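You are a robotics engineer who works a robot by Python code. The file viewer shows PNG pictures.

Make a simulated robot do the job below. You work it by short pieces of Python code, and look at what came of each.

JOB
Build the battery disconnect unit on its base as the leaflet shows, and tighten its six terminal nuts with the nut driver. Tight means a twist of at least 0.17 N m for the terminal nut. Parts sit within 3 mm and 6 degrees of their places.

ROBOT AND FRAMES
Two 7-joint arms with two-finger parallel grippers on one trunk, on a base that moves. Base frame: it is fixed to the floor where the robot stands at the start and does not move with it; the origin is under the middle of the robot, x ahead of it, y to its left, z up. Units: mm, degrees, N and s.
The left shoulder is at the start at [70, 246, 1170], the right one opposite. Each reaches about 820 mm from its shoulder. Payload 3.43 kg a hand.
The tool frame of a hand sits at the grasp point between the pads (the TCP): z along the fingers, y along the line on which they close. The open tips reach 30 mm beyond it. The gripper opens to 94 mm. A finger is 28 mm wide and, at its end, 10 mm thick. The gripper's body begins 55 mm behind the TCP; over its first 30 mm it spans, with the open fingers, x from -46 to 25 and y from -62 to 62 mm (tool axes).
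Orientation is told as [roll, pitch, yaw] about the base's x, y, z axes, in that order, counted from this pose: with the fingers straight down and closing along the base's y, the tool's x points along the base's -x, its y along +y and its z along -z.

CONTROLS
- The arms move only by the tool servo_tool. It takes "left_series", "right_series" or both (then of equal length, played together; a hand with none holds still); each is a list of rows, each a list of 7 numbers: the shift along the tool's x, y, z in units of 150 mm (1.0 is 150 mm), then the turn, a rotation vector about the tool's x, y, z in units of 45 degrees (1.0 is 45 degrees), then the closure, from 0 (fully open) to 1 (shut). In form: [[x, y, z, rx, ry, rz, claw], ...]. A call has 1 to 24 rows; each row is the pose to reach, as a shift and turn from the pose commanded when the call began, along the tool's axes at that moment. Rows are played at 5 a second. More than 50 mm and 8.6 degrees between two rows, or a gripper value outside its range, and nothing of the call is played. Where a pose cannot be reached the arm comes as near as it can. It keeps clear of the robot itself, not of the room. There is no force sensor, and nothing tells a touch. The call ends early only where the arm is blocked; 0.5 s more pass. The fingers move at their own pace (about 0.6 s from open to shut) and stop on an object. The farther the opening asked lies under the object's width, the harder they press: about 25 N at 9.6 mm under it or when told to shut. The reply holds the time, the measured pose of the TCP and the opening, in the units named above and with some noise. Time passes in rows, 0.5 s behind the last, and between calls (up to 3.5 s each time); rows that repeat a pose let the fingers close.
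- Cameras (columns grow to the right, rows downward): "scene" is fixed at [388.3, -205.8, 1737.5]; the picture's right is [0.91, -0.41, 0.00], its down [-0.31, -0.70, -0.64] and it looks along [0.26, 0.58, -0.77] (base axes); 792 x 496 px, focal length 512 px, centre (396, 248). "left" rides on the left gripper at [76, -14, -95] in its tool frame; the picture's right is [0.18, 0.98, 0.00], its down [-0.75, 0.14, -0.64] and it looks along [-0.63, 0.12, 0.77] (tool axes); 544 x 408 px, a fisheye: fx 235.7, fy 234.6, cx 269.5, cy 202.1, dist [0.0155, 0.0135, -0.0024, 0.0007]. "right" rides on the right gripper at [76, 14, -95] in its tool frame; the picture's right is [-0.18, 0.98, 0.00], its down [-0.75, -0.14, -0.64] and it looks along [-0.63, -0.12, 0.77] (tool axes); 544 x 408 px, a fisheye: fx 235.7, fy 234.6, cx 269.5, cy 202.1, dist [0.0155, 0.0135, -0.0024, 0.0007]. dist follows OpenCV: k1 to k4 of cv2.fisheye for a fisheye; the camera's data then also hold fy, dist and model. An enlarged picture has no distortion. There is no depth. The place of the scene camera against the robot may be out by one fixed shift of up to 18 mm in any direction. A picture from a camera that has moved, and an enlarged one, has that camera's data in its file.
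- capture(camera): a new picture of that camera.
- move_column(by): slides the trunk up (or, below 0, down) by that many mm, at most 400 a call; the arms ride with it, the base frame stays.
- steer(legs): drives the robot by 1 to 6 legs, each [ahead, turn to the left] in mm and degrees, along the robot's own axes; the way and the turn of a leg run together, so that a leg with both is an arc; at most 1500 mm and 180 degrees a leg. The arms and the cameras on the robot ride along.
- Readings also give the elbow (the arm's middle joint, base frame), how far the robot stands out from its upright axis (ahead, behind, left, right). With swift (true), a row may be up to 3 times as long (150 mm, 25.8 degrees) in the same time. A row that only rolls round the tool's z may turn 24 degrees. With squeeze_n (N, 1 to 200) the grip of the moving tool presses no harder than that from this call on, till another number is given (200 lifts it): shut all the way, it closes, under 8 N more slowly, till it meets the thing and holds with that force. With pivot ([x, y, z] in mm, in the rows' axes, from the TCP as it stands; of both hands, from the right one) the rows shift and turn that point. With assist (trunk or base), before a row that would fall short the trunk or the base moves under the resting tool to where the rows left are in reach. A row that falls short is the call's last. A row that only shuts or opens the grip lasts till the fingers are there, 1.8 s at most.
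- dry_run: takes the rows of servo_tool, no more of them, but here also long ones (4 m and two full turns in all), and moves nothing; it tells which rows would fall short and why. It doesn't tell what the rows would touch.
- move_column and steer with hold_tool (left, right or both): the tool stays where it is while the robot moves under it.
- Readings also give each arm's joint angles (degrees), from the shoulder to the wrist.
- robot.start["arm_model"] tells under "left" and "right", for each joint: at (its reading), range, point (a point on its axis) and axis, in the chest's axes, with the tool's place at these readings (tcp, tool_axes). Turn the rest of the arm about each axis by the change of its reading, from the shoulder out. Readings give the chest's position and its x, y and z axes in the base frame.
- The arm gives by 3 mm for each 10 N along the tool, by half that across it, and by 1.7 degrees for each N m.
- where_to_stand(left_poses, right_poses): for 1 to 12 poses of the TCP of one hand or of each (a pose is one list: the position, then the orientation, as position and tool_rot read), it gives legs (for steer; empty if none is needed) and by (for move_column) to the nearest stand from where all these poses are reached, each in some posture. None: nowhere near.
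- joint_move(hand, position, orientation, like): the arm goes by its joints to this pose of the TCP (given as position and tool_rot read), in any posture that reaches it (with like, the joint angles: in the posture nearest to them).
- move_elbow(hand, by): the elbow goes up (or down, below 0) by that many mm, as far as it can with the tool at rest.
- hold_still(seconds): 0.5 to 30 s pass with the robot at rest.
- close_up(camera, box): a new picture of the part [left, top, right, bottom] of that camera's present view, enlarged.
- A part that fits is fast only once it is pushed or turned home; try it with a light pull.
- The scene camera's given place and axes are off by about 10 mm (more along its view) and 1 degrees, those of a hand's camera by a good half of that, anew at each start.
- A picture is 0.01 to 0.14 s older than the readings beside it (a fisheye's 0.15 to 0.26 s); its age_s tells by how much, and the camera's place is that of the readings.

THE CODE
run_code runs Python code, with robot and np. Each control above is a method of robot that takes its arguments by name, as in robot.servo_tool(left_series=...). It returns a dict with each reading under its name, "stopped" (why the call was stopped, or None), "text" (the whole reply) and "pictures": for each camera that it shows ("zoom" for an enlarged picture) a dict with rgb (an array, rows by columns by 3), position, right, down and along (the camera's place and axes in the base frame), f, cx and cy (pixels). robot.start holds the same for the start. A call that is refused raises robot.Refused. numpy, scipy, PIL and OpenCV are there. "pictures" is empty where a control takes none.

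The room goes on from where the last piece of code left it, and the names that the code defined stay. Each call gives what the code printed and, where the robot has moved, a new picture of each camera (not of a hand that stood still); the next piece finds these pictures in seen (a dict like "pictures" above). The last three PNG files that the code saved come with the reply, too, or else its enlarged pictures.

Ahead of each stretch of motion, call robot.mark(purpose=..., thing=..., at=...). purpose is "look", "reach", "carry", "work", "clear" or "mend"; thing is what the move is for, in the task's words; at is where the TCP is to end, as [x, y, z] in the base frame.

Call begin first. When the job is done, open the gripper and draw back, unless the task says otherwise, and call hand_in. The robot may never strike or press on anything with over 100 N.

Request:
begin()

```text
The code runs in /workdir/runs/start0.
time_s: 0.0
left_position: [354.3, 468.8, 1150.3]
left_tool_rot: [0.1, 0.0, 0.0]
left_gripper_width: 93.7
left_joint angles: [169.6, -7.1, -44.9, 112.3, 35.5, -77.6, -27.7]
left_elbow: [143.8, 230.5, 1450.0]
right_position: [358.4, 27.4, 1204.6]
right_tool_rot: [0.2, -0.1, 0.0]
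right_gripper_width: 94.0
right_joint angles: [146.3, 13.4, 71.8, 97.8, 112.4, 101.4, -139.3]
right_elbow: [238.8, -286.7, 1405.0]
trunk travel left (down, up): [-750.0, 90.0]
robot x, y, heading: [-0.4, -0.2, 0.0]
stands out: [417.0, 272.0, 530.0, 349.0]
chest position: [0.9, -0.3, 1169.0]
chest axes: [[1.0, 0.0, -0.0001], [0.0, 1.0, -0.0001], [0.0001, 0.0001, 1.0]]
at 0 s; pictures: scene, right, left
```

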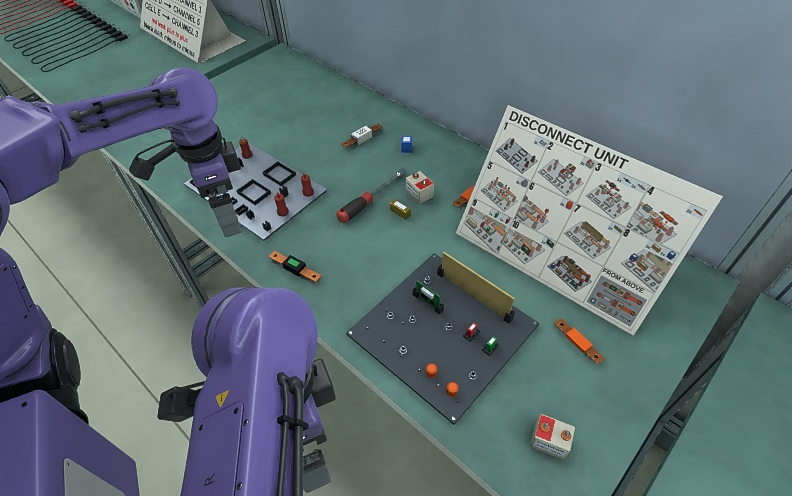

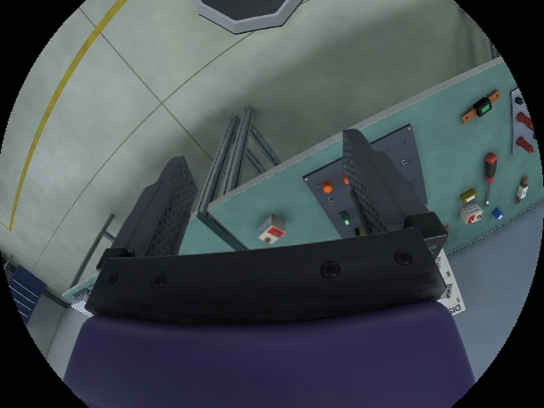

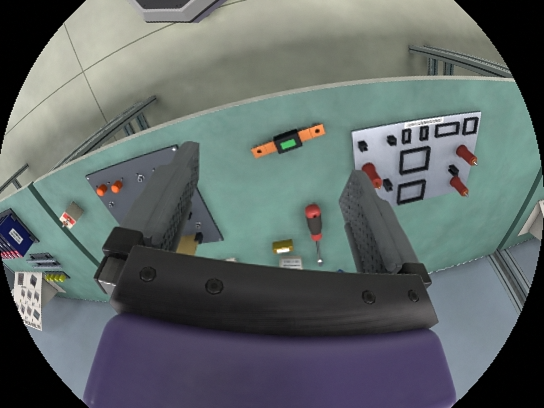

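```python
from PIL import Image
import cv2, json
print(robot.start.keys())
print(robot.start['arm_model'])
def save(p,name,scale=1):
    im=Image.fromarray(p['rgb'] if isinstance(p,dict) else p)
    if scale!=1: im=im.resize((int(im.width*scale),int(im.height*scale)),Image.LANCZOS)
    im.save(name)
r=robot.close_up(camera='scene',box=[450,95,730,340])
print(r['text'])
z=r['pictures']['zoom']
print({k:(v if k!='rgb' else v.shape) for k,v in z.items()})
save(z,'leaf.png')
for k,p in robot.start['pictures'].items():
    print(k,{kk:(v if kk!='rgb' else v.shape) for kk,v in p.items()})
```

```text
dict_keys(['stopped', 'text', 'time_s', 'left_position', 'left_tool_rot', 'left_gripper_width', 'left_joint angles', 'left_elbow', 'right_position', 'right_tool_rot', 'right_gripper_width', 'right_joint angles', 'right_elbow', 'trunk travel left (down, up)', 'robot x, y, heading', 'stands out', 'chest position', 'chest axes', 'pictures', 'arm_model'])
{'left': {'at': [169.6, -7.11, -44.86, 112.29, 35.49, -77.62, -27.71], 'range': [[-66.0, 170.0], [-23.0, 147.0], [-147.0, 147.0], [2.0, 144.0], [-164.0, 164.0], [-164.0, 164.0], [-172.0, 172.0]], 'point': [[69.9, 176.9, 0.1], [69.9, 246.1, 0.1], [85.4, 235.4, 84.9], [142.9, 231.0, 281.5], [219.1, 309.8, 264.0], [353.8, 467.8, 171.0], [353.9, 467.9, 116.0]], 'axis': [[0.0, -1.0, -0.0001], [-0.9836, 0.0, 0.1804], [-0.179, 0.1239, -0.976], [-0.6779, 0.7034, 0.2136], [-0.5919, -0.6946, 0.409], [0.4012, -0.7675, 0.4999], [-0.0018, -0.0012, 1.0]], 'slides': [False, False, False, False, False, False, False], 'tcp': [354.1, 468.1, -19.0], 'tool_axes': [[-1.0, 0.0008, -0.0018], [0.0008, 1.0, 0.0012], [0.0018, 0.0012, -1.0]]}, 'right': {'at': [146.29, 13.37, 71.76, 97.75, 112.37, 101.4, -139.31], 'range': [[-66.0, 170.0], [-23.0, 147.0], [-147.0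, 147.0], [2.0, 144.0], [-164.0, 164.0], [-164.0, 164.0], [-172.0, 172.0]], 'point': [[69.9, -177.2, 0.1], [69.9, -246.4, 0.0], [116.8, -266.5, 70.3], [237.5, -286.0, 234.6], [287.7, -187.7, 247.7], [357.3, 27.6, 225.0], [357.3, 27.7, 170.0]], 'axis': [[0.0, -1.0, -0.0001], [0.8319, 0.0001, -0.5549], [0.5399, -0.2313, 0.8093], [-0.7499, 0.3045, 0.5873], [0.306, 0.9468, -0.1002], [-0.5638, 0.6576, -0.4997], [0.001, 0.0015, -1.0]], 'slides': [False, False, False, False, False, False, False], 'tcp': [357.5, 27.9, 35.0], 'tool_axes': [[-1.0, 0.0005, -0.001], [0.0005, 1.0, 0.0015], [0.001, 0.0015, -1.0]]}}
2.02 times; it has an f, cx and cy of its own
{'position': array([ 388.3, -205.8, 1737.5]), 'right': array([ 0.9138, -0.4062,  0.    ]), 'down': array([-0.313 , -0.7041, -0.6373]), 'along': array([ 0.2589,  0.5824, -0.7706]), 'f': 1037.1, 'cx': 3.2, 'cy': 309.7, 'age_s': 0.049, 'rgb': (496, 792, 3)}
scene {'position': array([ 388.3, -205.8, 1737.5]), 'right': array([ 0.9138, -0.4062,  0.    ]), 'down': array([-0.313 , -0.7041, -0.6373]), 'along': array([ 0.2589,  0.5824, -0.7706]), 'f': 512.3, 'cx': 396.0, 'cy': 248.0, 'age_s': 0.049, 'rgb': (496, 792, 3)}
right {'position': array([ 281.3,   41.4, 1299.5]), 'right': array([1.862e-01, 9.825e-01, 7.000e-04]), 'down': array([ 0.7529, -0.1432,  0.6424]), 'along': array([ 0.6313, -0.119 , -0.7664]), 'f': 235.7, 'cx': 269.5, 'cy': 202.1, 'fy': 234.6, 'dist': array([ 0.0155,  0.0135, -0.0024,  0.0007]), 'model': 'fisheye', 'age_s': 0.229, 'rgb': (408, 544, 3)}
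left {'position': array([ 278.5,  452.7, 1246. ]), 'right': array([-1.823e-01,  9.833e-01,  7.000e-04]), 'down': array([0.7533, 0.1392, 0.6429]), 'along': array([ 0.632 ,  0.1178, -0.7661]), 'f': 235.7, 'cx': 269.5, 'cy': 202.1, 'fy': 234.6, 'dist': array([ 0.0155,  0.0135, -0.0024,  0.0007]), 'model': 'fisheye', 'age_s': 0.212, 'rgb': (408, 544, 3)}
at 0 s; pictures: leaf.png
```

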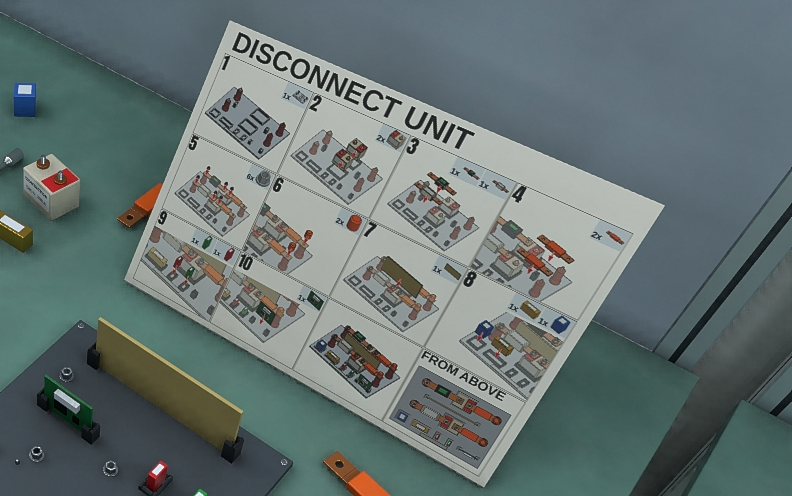

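```python
SC=robot.start['pictures']['scene']
def ray(p,u,v):
    u=np.asarray(u,float);v=np.asarray(v,float)
    if p.get('model')=='fisheye':
        xd=(u-p['cx'])/p['f']; yd=(v-p['cy'])/p['fy']
        rd=np.hypot(xd,yd); th=rd.copy(); k=p['dist']
        for i in range(20):
            f=th*(1+k[0]*th**2+k[1]*th**4+k[2]*th**6+k[3]*th**8)-rd
            df=1+3*k[0]*th**2+5*k[1]*th**4+7*k[2]*th**6+9*k[3]*th**8
            th=th-f/df
        s=np.where(rd>1e-9,np.sin(th)/np.maximum(rd,1e-9),1)
        x=xd*s;y=yd*s;z=np.cos(th)
    else:
        x=(u-p['cx'])/p['f'];y=(v-p['cy'])/p.get('fy',p['f']);z=np.ones_like(x)
    d=x[...,None]*p['right']+y[...,None]*p['down']+z[...,None]*p['along']
    return d/np.linalg.norm(d,axis=-1,keepdims=True)
def proj(p,X):
    X=np.asarray(X,float)-p['position']
    x=X@p['right'];y=X@p['down'];z=X@p['along']
    if p.get('model')=='fisheye':
        r=np.hypot(x,y);th=np.arctan2(r,z);k=p['dist']
        td=th*(1+k[0]*th**2+k[1]*th**4+k[2]*th**6+k[3]*th**8)
        s=td/np.maximum(r,1e-9)
        return np.stack([p['cx']+p['f']*x*s,p['cy']+p['fy']*y*s],-1)
    return np.stack([p['cx']+p['f']*x/z,p['cy']+p.get('fy',p['f'])*y/z],-1)
def onz(p,u,v,z):
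    d=ray(p,u,v);t=(z-p['position'][2])/d[...,2]
    return p['position']+d*t[...,None]
def tri(obs):
    A=np.zeros((3,3));b=np.zeros(3)
    for p,u,v in obs:
        d=ray(p,u,v);M=np.eye(3)-np.outer(d,d);A+=M;b+=M@p['position']
    X=np.linalg.solve(A,b)
    return X,[float(np.linalg.norm(np.cross(X-p['position'],ray(p,u,v)))) for p,u,v in obs]
def zoom(cam,box):
    return robot.close_up(camera=cam,box=[float(b) for b in box])['pictures']['zoom']
def mosaic(box,S=6,navg=1):
    # scene-camera mosaic at S times
    W=int((box[2]-box[0])*S);H=int((box[3]-box[1])*S)
    P=dict(position=SC['position'],right=SC['right'],down=SC['down'],along=SC['along'],f=SC['f']*S,cx=(SC['cx']-box[0])*S,cy=(SC['cy']-box[1])*S)
    acc=np.zeros((H,W,3));wt=np.zeros((H,W))
    uu,vv=np.meshgrid(np.arange(W),np.arange(H))
    for y0 in np.arange(box[1],box[3],76):
        for x0 in np.arange(box[0],box[2],124):
            xa=min(max(x0-4,0),792-132);ya=min(max(y0-3,0),496-82.67)
            for n in range(navg):
                z=zoom('scene',[xa,ya,xa+132,ya+82.66])
                mx=((uu-P['cx'])/P['f']*z['f']+z['cx']).astype(np.float32);my=((vv-P['cy'])/P['f']*z['f']+z['cy']).astype(np.float32)
                m=(mx>1)&(mx<790)&(my>1)&(my<494)
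                im=cv2.remap(z['rgb'],mx,my,cv2.INTER_LINEAR)
                acc+=im*m[...,None];wt+=m
    P['rgb']=(acc/np.maximum(wt,1)[...,None]).astype(np.uint8)
    return P
LM=mosaic([450,100,725,340],6,2)
# leaflet corners in scene px
def z2s(u,v): return ((u-3.2)/1037.1*512.3+396,(v-309.7)/1037.1*512.3+248)
cs=np.array([z2s(230,20),z2s(665,206),z2s(485,487),z2s(124,279)])
src=((cs-[450,100])*6).astype(np.float32)
Wl,Hl=2100,1500
Hm=cv2.getPerspectiveTransform(src,np.float32([[0,0],[Wl,0],[Wl,Hl],[0,Hl]]))
LF=cv2.warpPerspective(LM['rgb'],Hm,(Wl,Hl),flags=cv2.INTER_CUBIC)
save(LF,'leaf_rect.png')
```

```text
at 0 s; pictures: none, as the robot has not moved
```

View /workdir/runs/start0/leaf_rect.png

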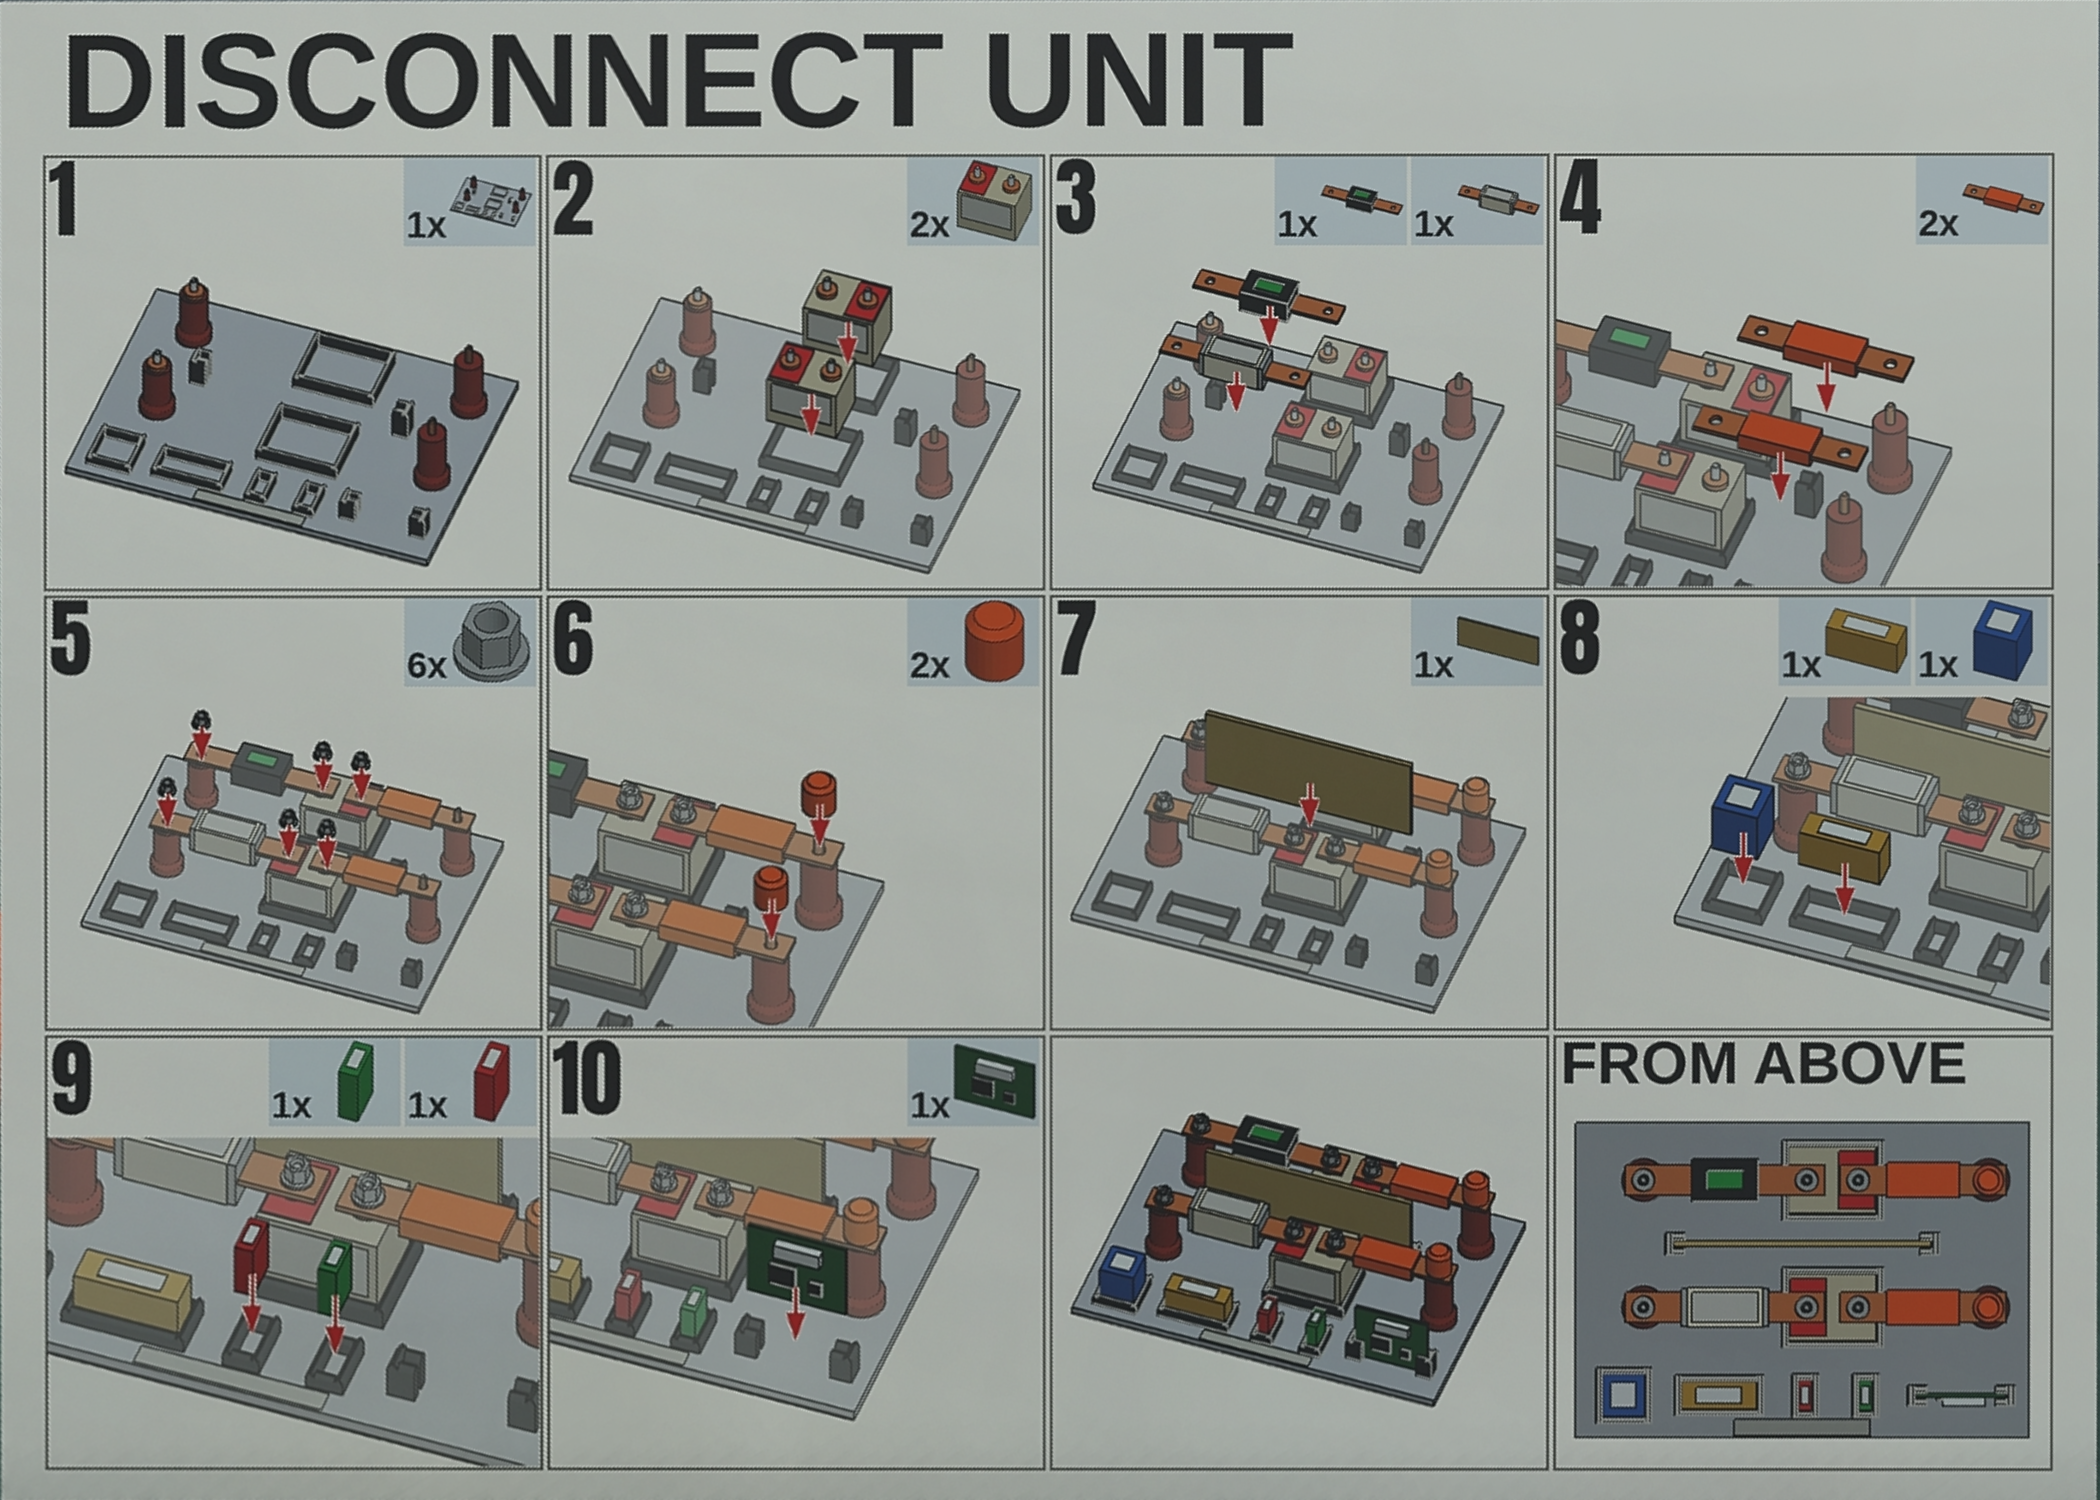

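```python
M1=mosaic([175,110,485,300],6,2)
M2=mosaic([335,235,620,470],6,2)
save(M1,'m1.png');save(M2,'m2.png')
```

```text
at 0 s; pictures: m1.png, m2.png
```

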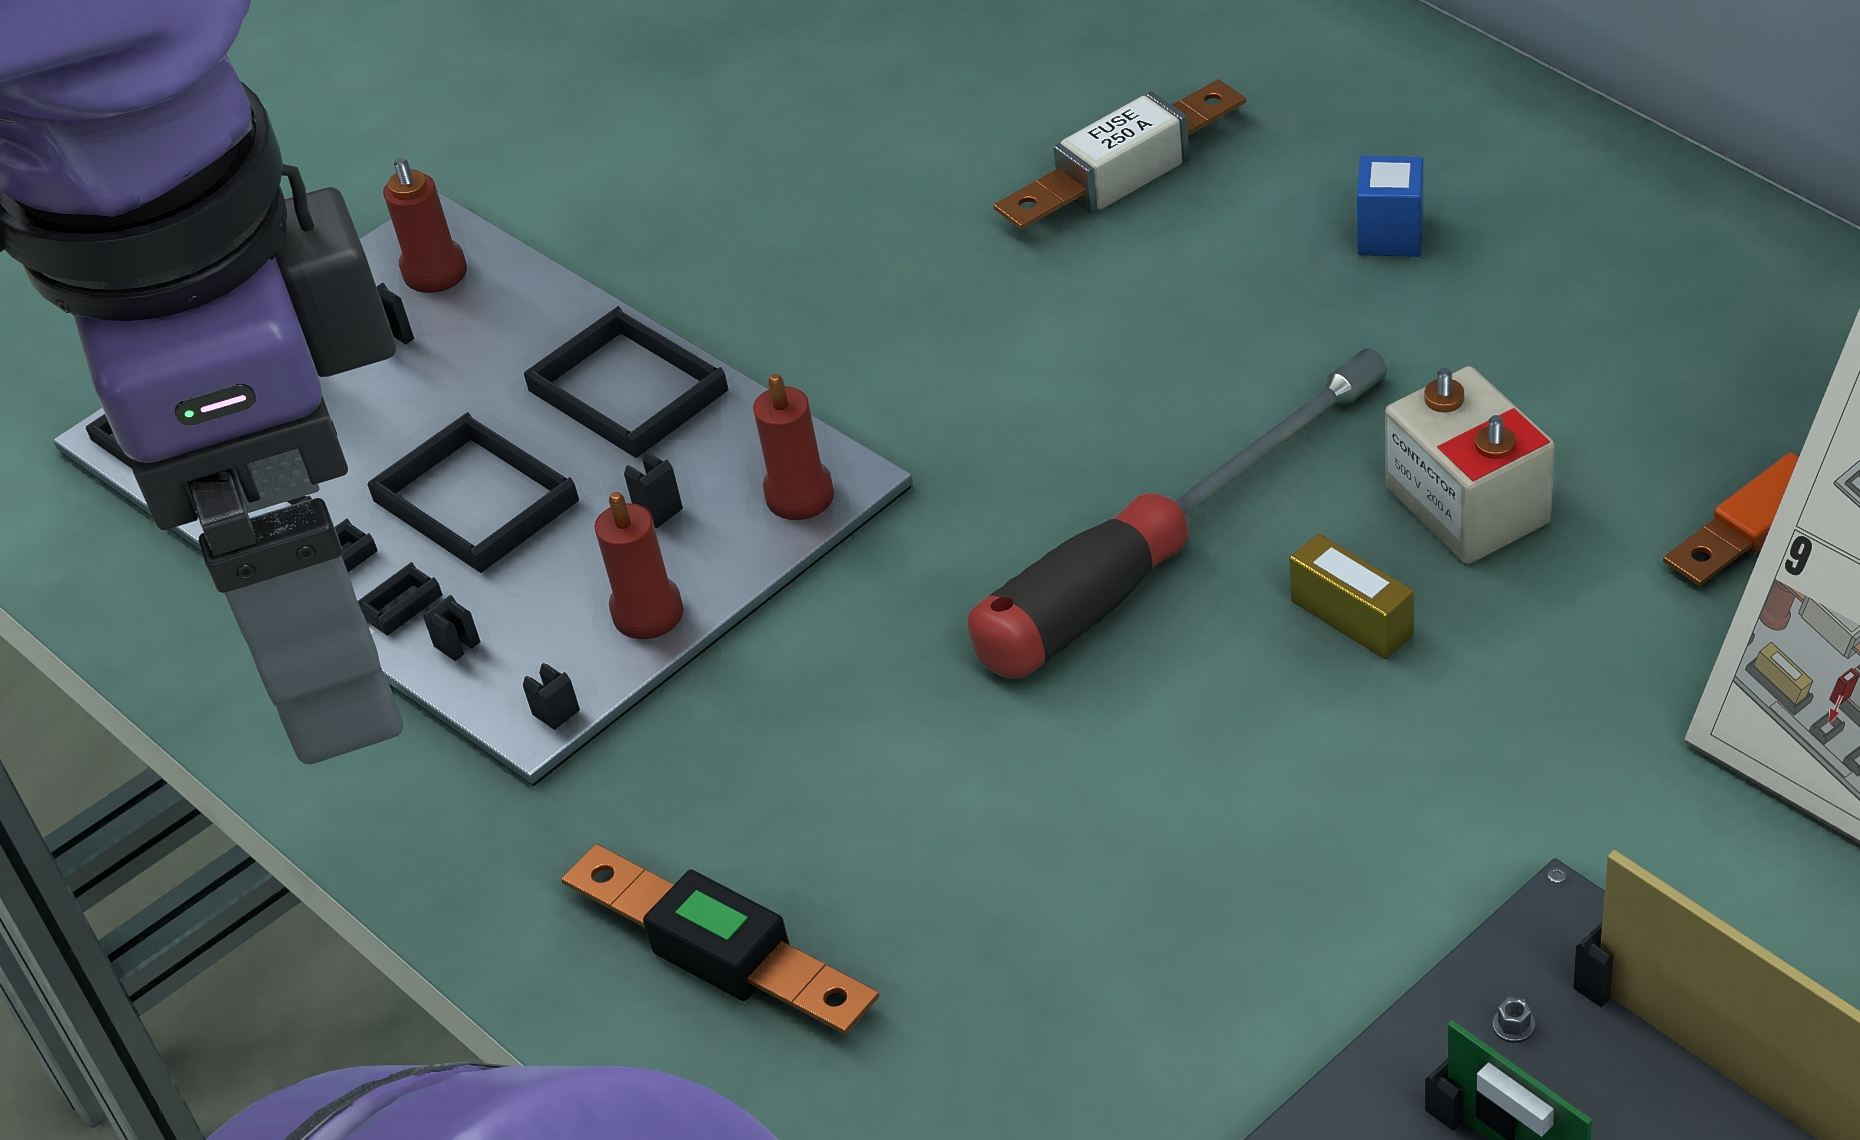

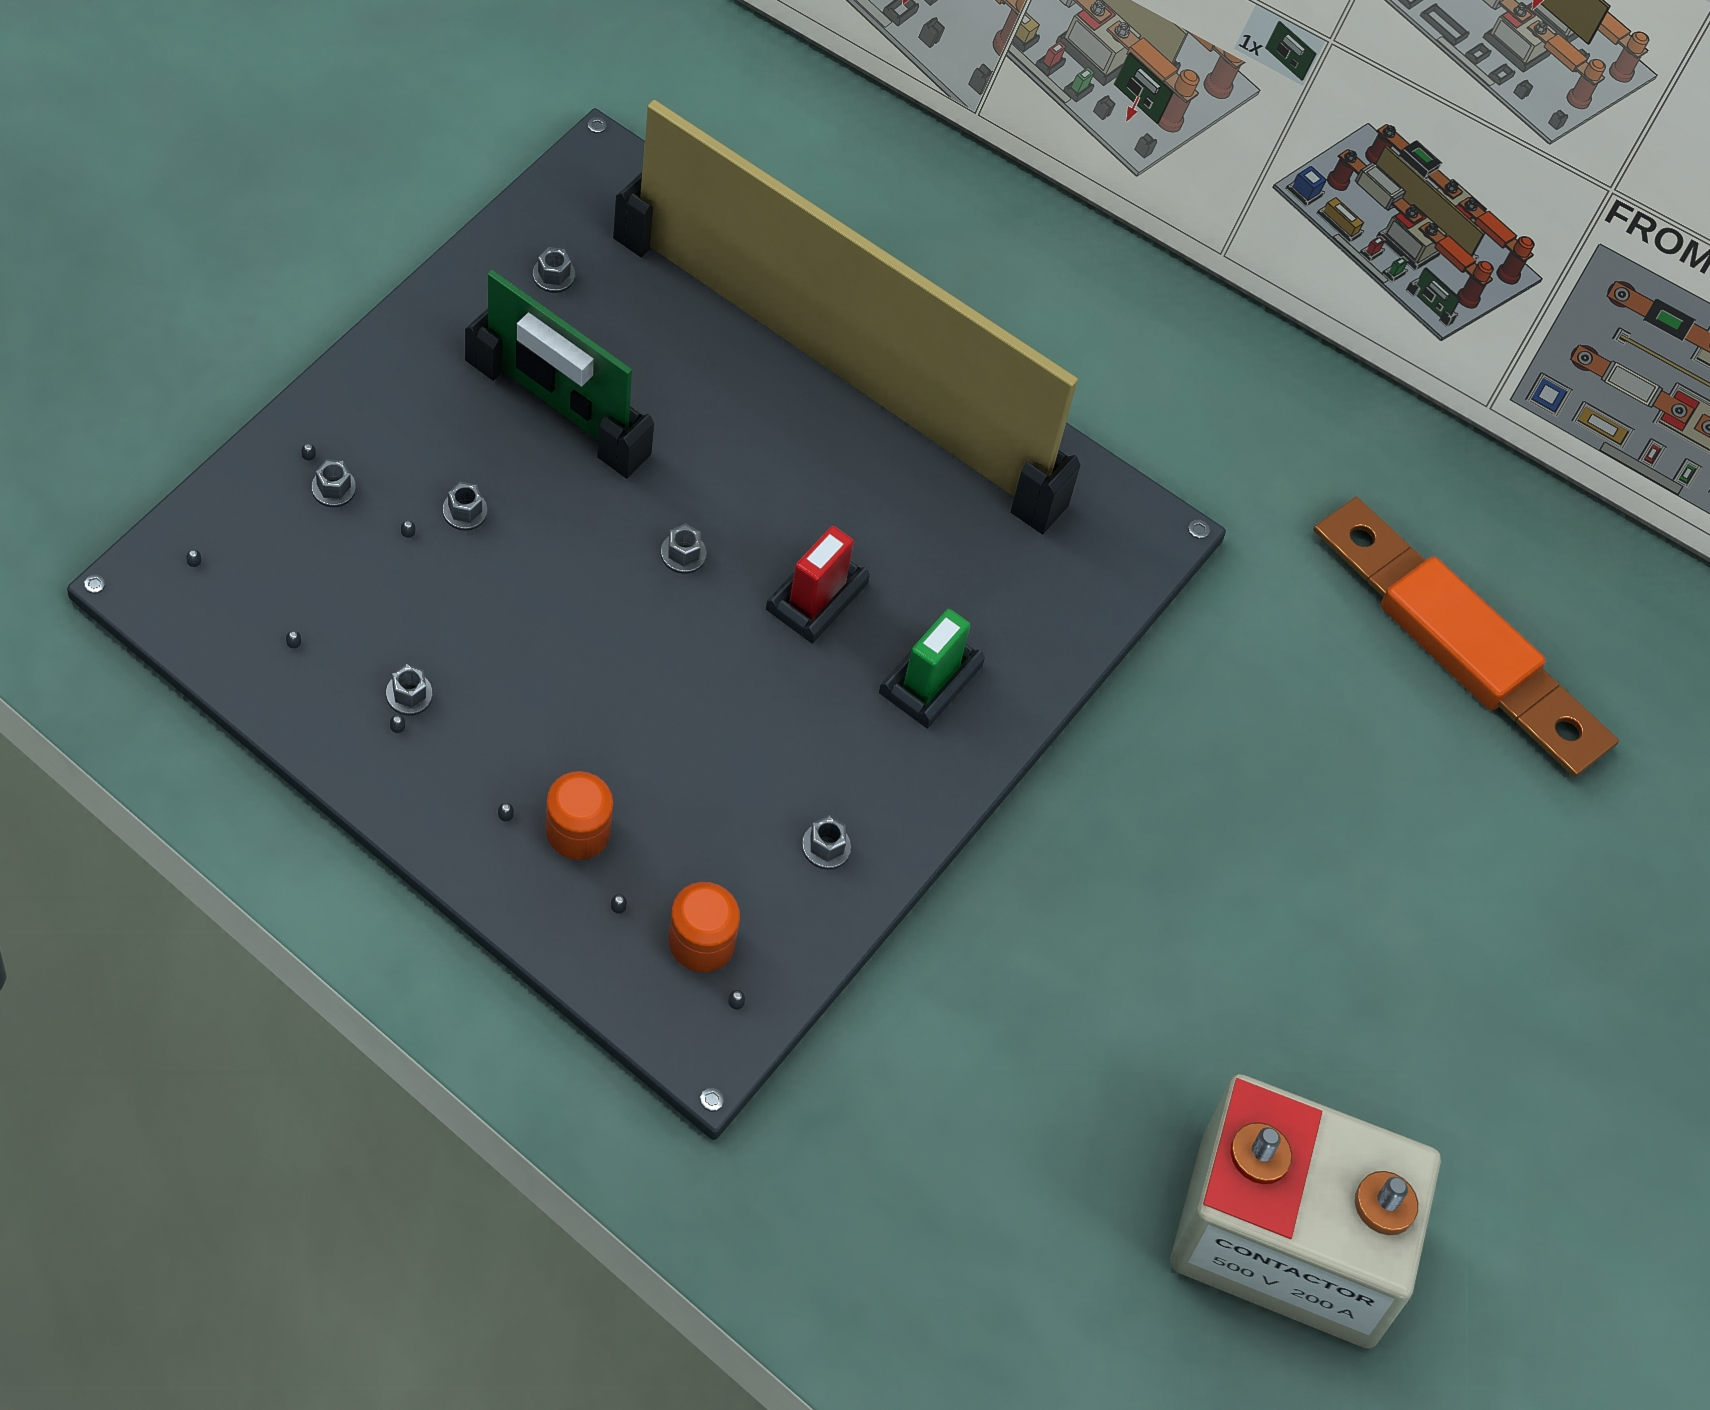

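View /workdir/runs/start0/m1.png

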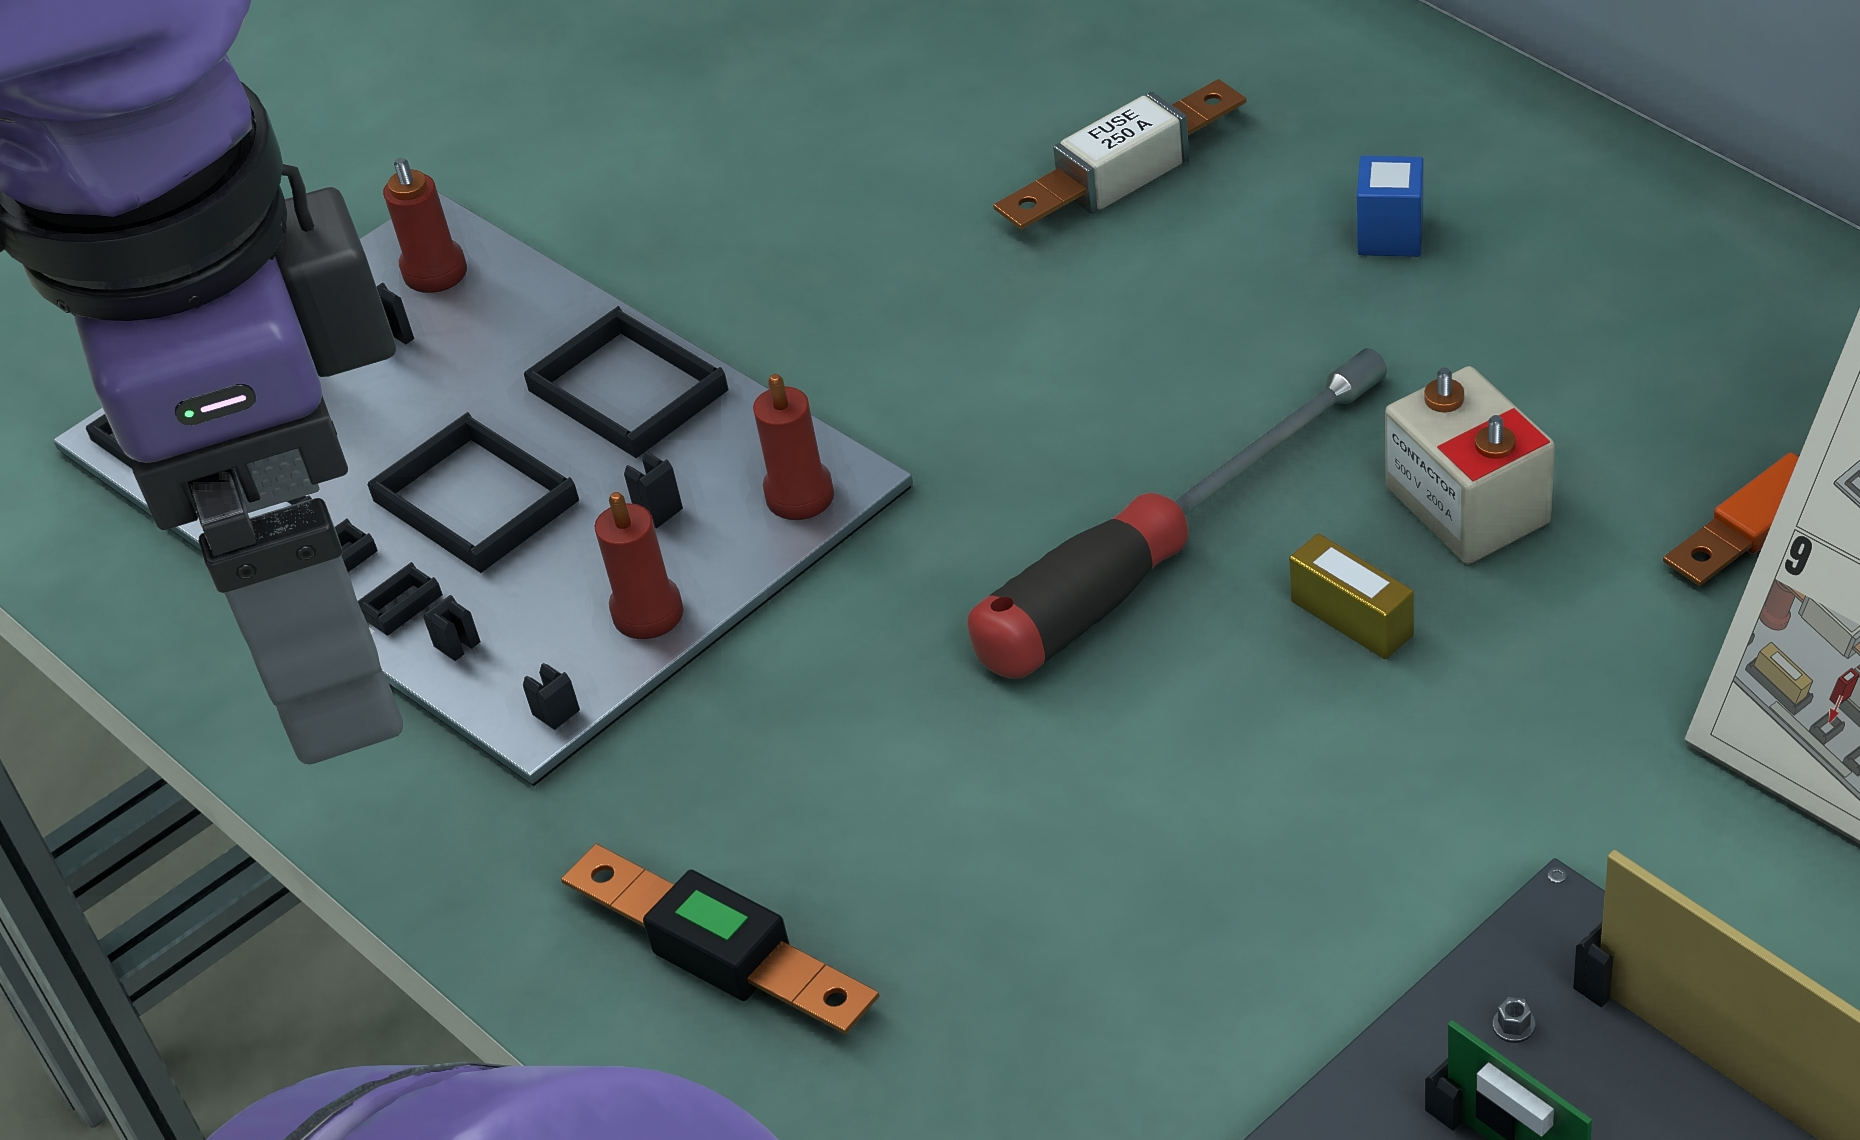

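View /workdir/runs/start0/m2.png

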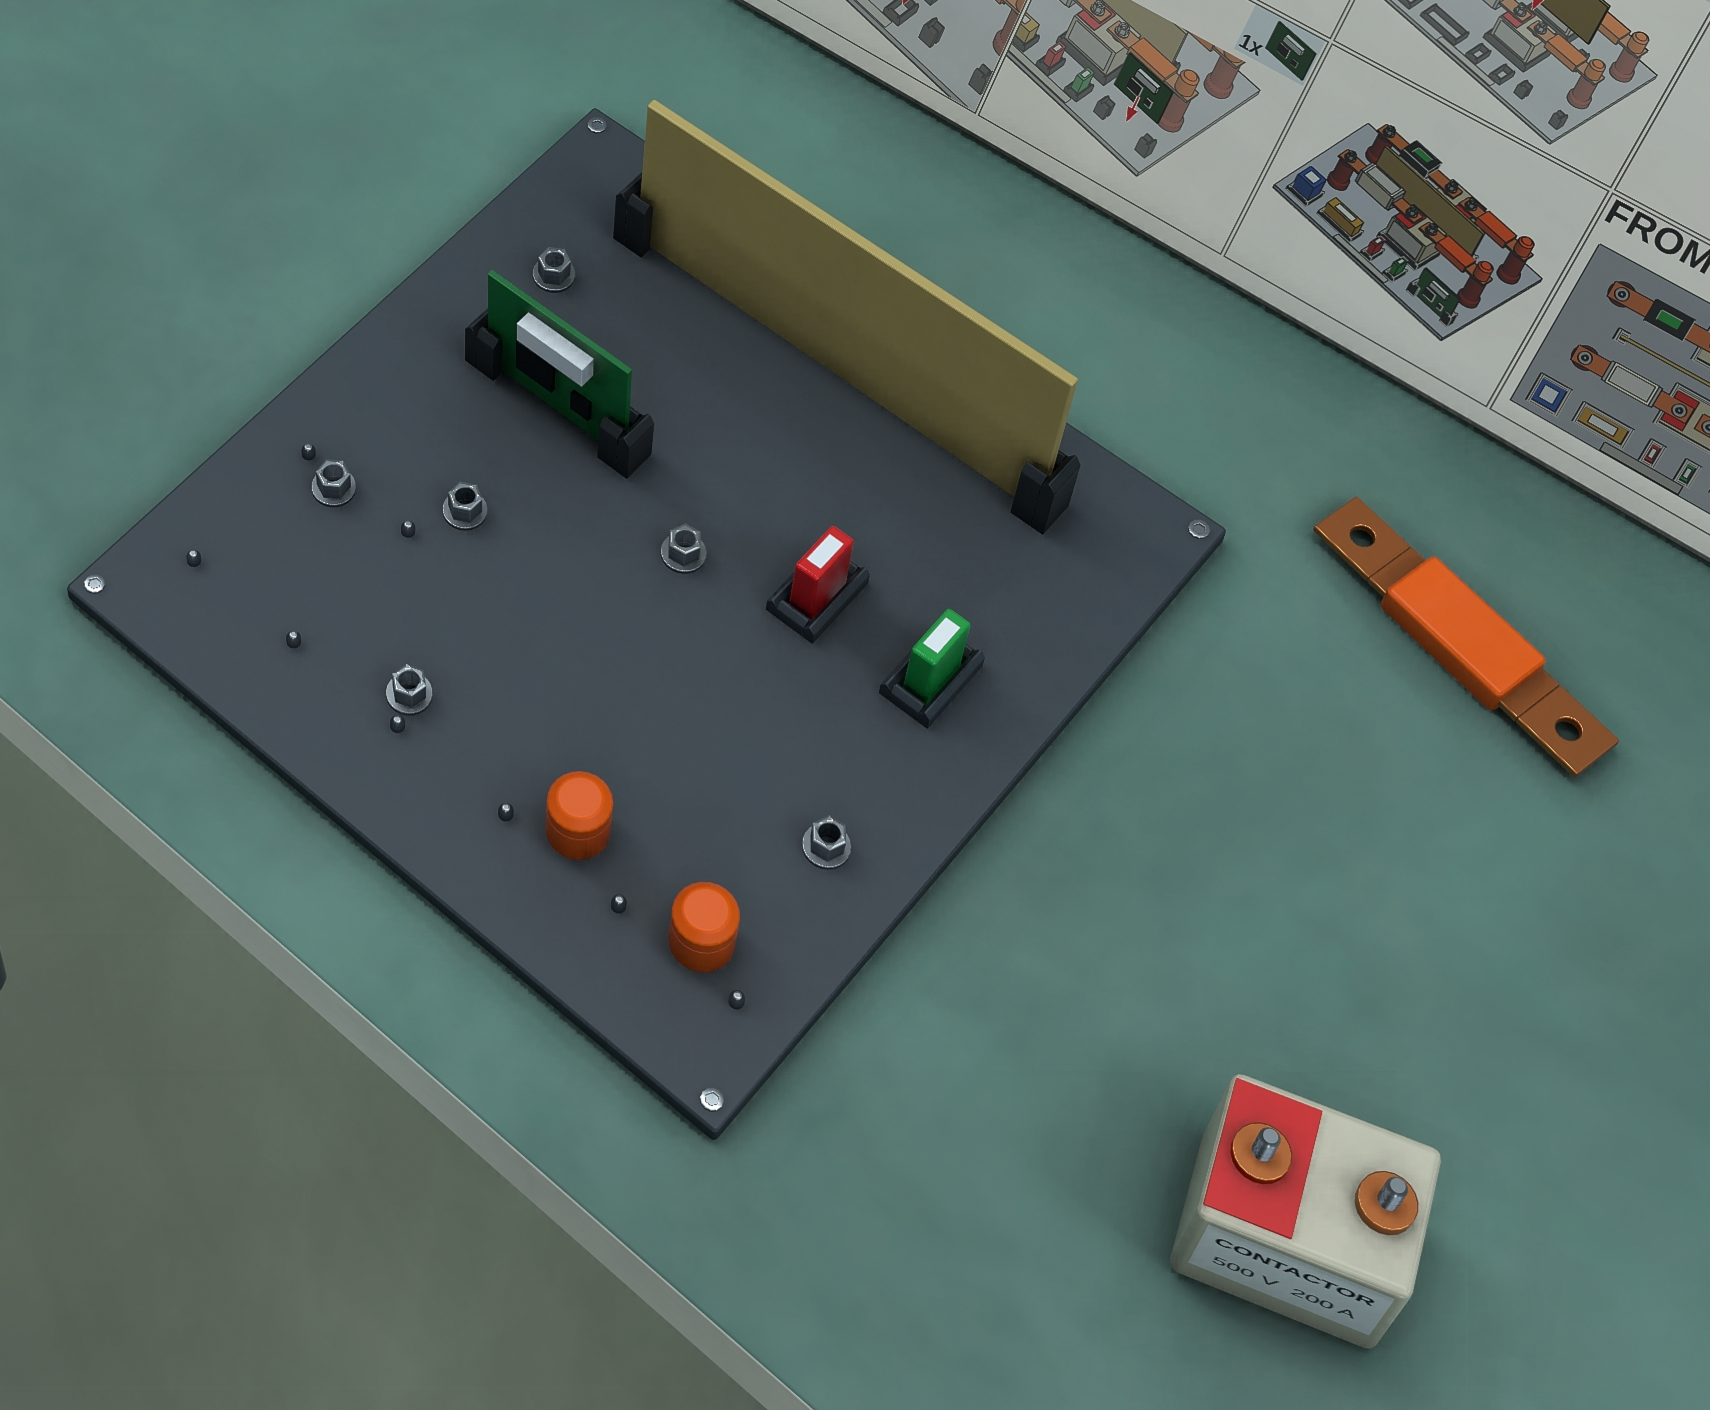

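```python
L0a=zoom('left',[340,95,500,215]);L0b=zoom('left',[230,110,390,275]);R0a=zoom('right',[245,115,435,260])
for z in (L0a,L0b,R0a): print({k:(v if k!='rgb' else v.shape) for k,v in z.items()})
save(L0a,'a.png',2);save(L0b,'b.png',2);save(R0a,'c.png',2)
```

```text
{'position': array([ 278.5,  452.7, 1246. ]), 'right': array([-1.823e-01,  9.833e-01,  7.000e-04]), 'down': array([0.7533, 0.1392, 0.6429]), 'along': array([ 0.632 ,  0.1178, -0.7661]), 'f': 431.9, 'cx': -133.3, 'cy': 412.7, 'age_s': 0.212, 'rgb': (544, 544, 3)}
{'position': array([ 278.5,  452.7, 1246. ]), 'right': array([-1.823e-01,  9.833e-01,  7.000e-04]), 'down': array([0.7533, 0.1392, 0.6429]), 'along': array([ 0.632 ,  0.1178, -0.7661]), 'f': 676.9, 'cx': 132.4, 'cy': 306.3, 'age_s': 0.212, 'rgb': (544, 544, 3)}
{'position': array([ 281.3,   41.4, 1299.5]), 'right': array([1.862e-01, 9.825e-01, 7.000e-04]), 'down': array([ 0.7529, -0.1432,  0.6424]), 'along': array([ 0.6313, -0.119 , -0.7664]), 'f': 549.8, 'cx': 60.0, 'cy': 317.3, 'age_s': 0.229, 'rgb': (544, 544, 3)}
at 0 s; pictures: a.png, b.png, c.png
```

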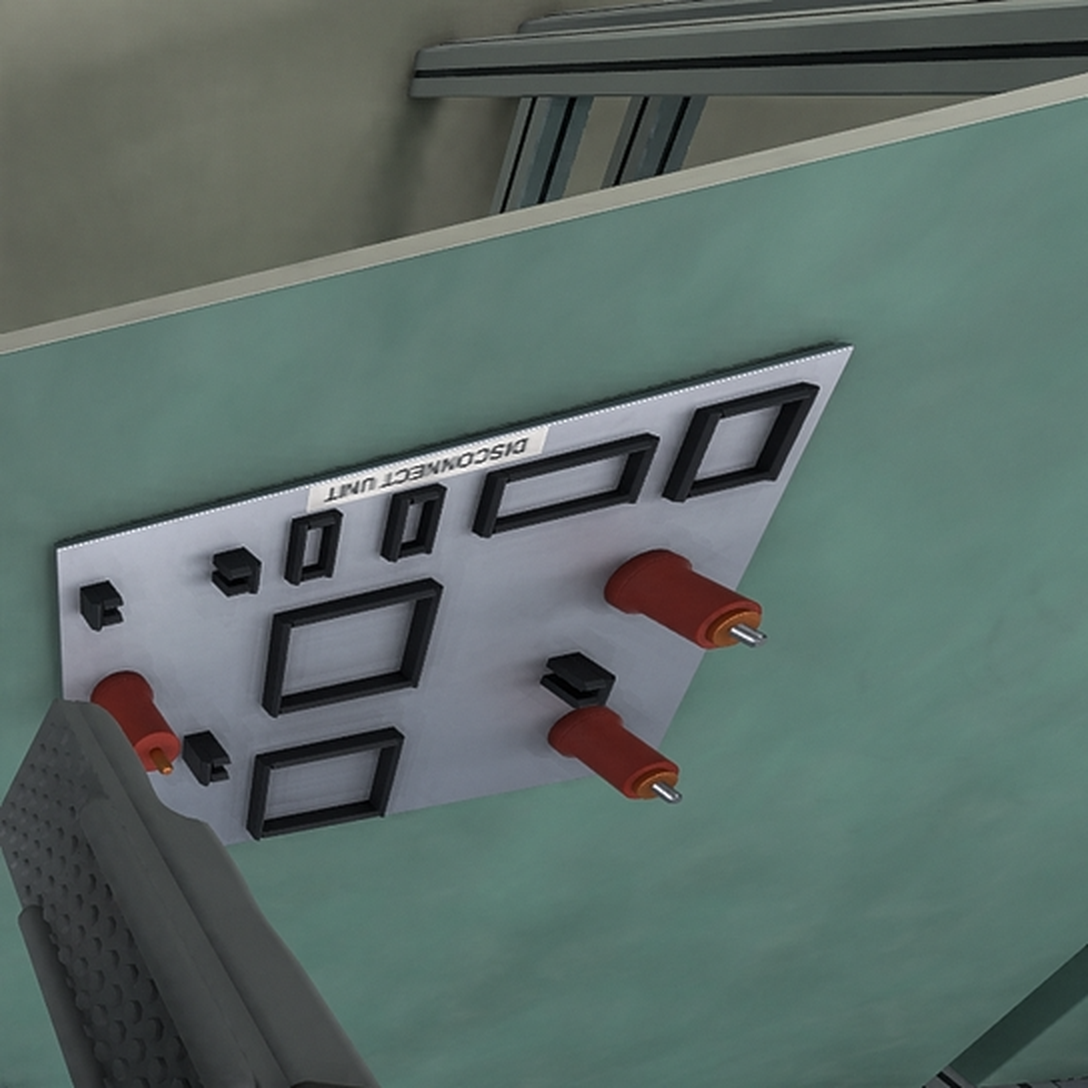

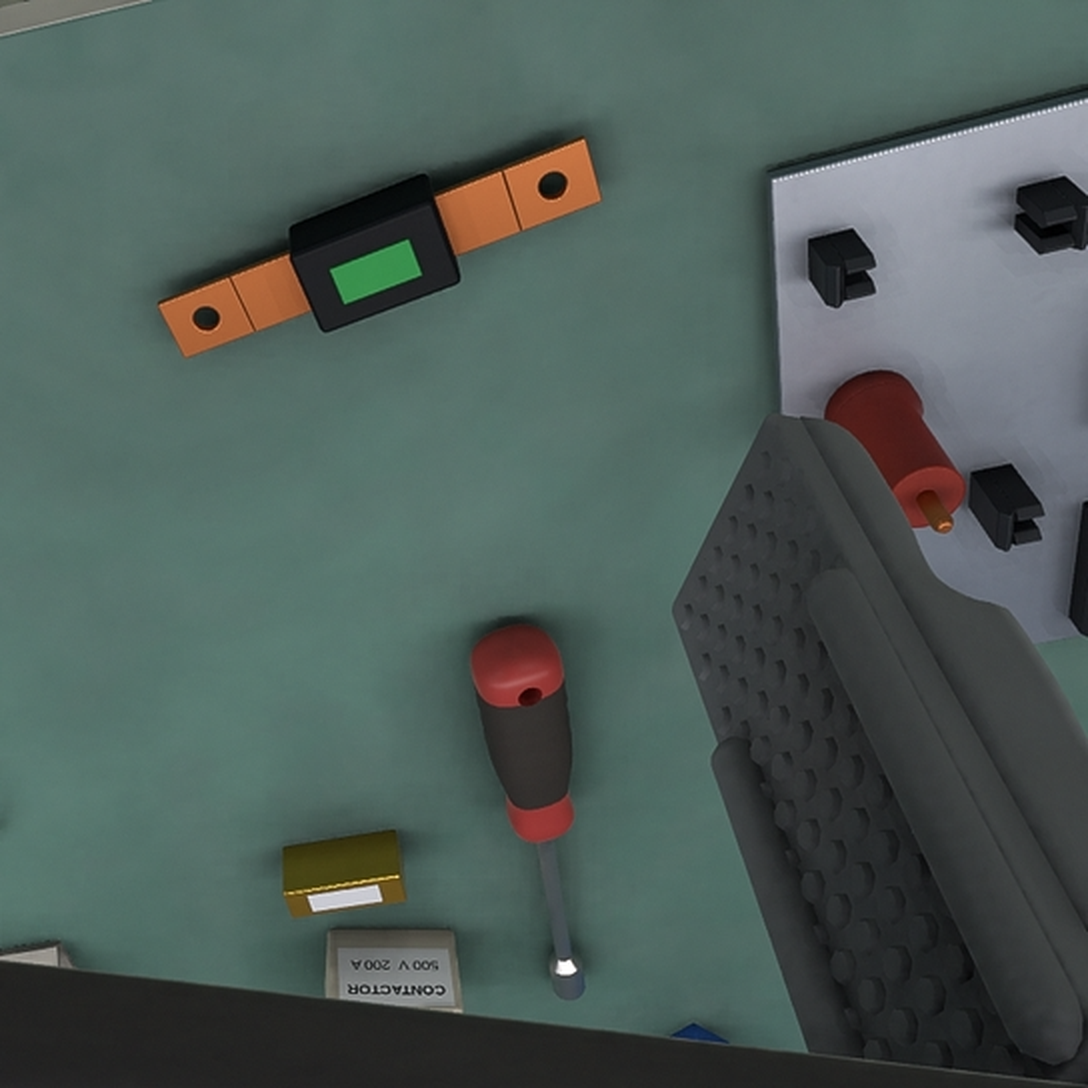

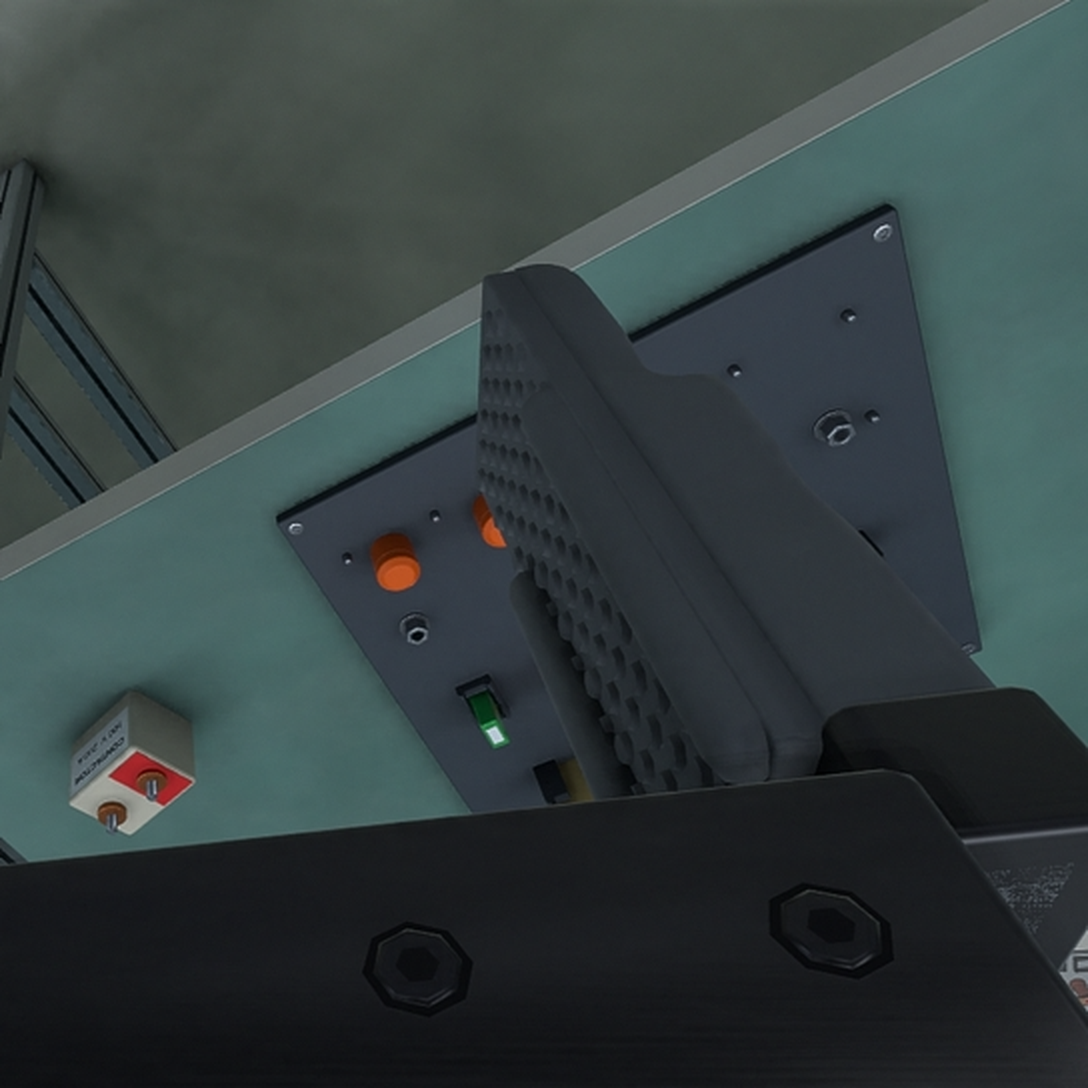

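```python
np.set_printoptions(precision=2,suppress=True,linewidth=160)
h=lambda u:(u+0.5)/2-0.5
def T(*obs):
    X,e=tri(obs);print(X,np.round(e,1));return X
T((M1,602,873),(L0b,h(552),h(185)))
T((M1,835,997),(L0b,h(206),h(318)))
T((M1,533,775),(L0b,h(773),h(180)))
T((M1,55,440),(L0a,h(853),h(347)))
T((M1,401,162),(L0a,h(678),h(798)))
T((M1,615,496),(L0b,h(944),h(526)))
T((M2,94,584),(R0a,h(882),h(233)))
T((M2,711,1099),(R0a,h(295),h(528)))
T((M2,597,125),(R0a,h(968),h(648)))
T((M2,1270,1137),(R0a,h(152),h(795)))
T((M2,1397,1186),(R0a,h(113),h(827)))
T((M2,941,634),(R0a,h(495),h(734)))
```

```text
[433.62 575.76 824.14] [0.6 0.6]
[494.27 473.28 837.3 ] [1.2 1.2]
[423.88 652.29 806.19] [0.8 0.8]
[ 263.48 1154.38  633.01] [11.3 11.3]
[454.67 948.94 901.84] [13.5 13.5]
[489.42 709.88 891.48] [6.4 6.4]
[524.05 341.91 796.63] [6.8 6.8]
[627.78  74.72 815.  ] [4.3 4.3]
[762.92 427.82 831.96] [4.8 4.8]
[745.11 -22.25 886.36] [6.6 6.6]
[768.67 -48.51 886.39] [7.3 7.3]
[758.84 169.56 856.71] [1.4 1.4]
at 0 s; pictures: none, as the robot has not moved
```

```python
R0b=zoom('right',[450,80,544,170]);R0c=zoom('right',[450,150,540,235]);L0c=zoom('left',[50,135,190,245])
save(R0b,'a.png',2);save(R0c,'b.png',2);save(L0c,'c.png',2)
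```

```text
at 0 s; pictures: a.png, b.png, c.png
```

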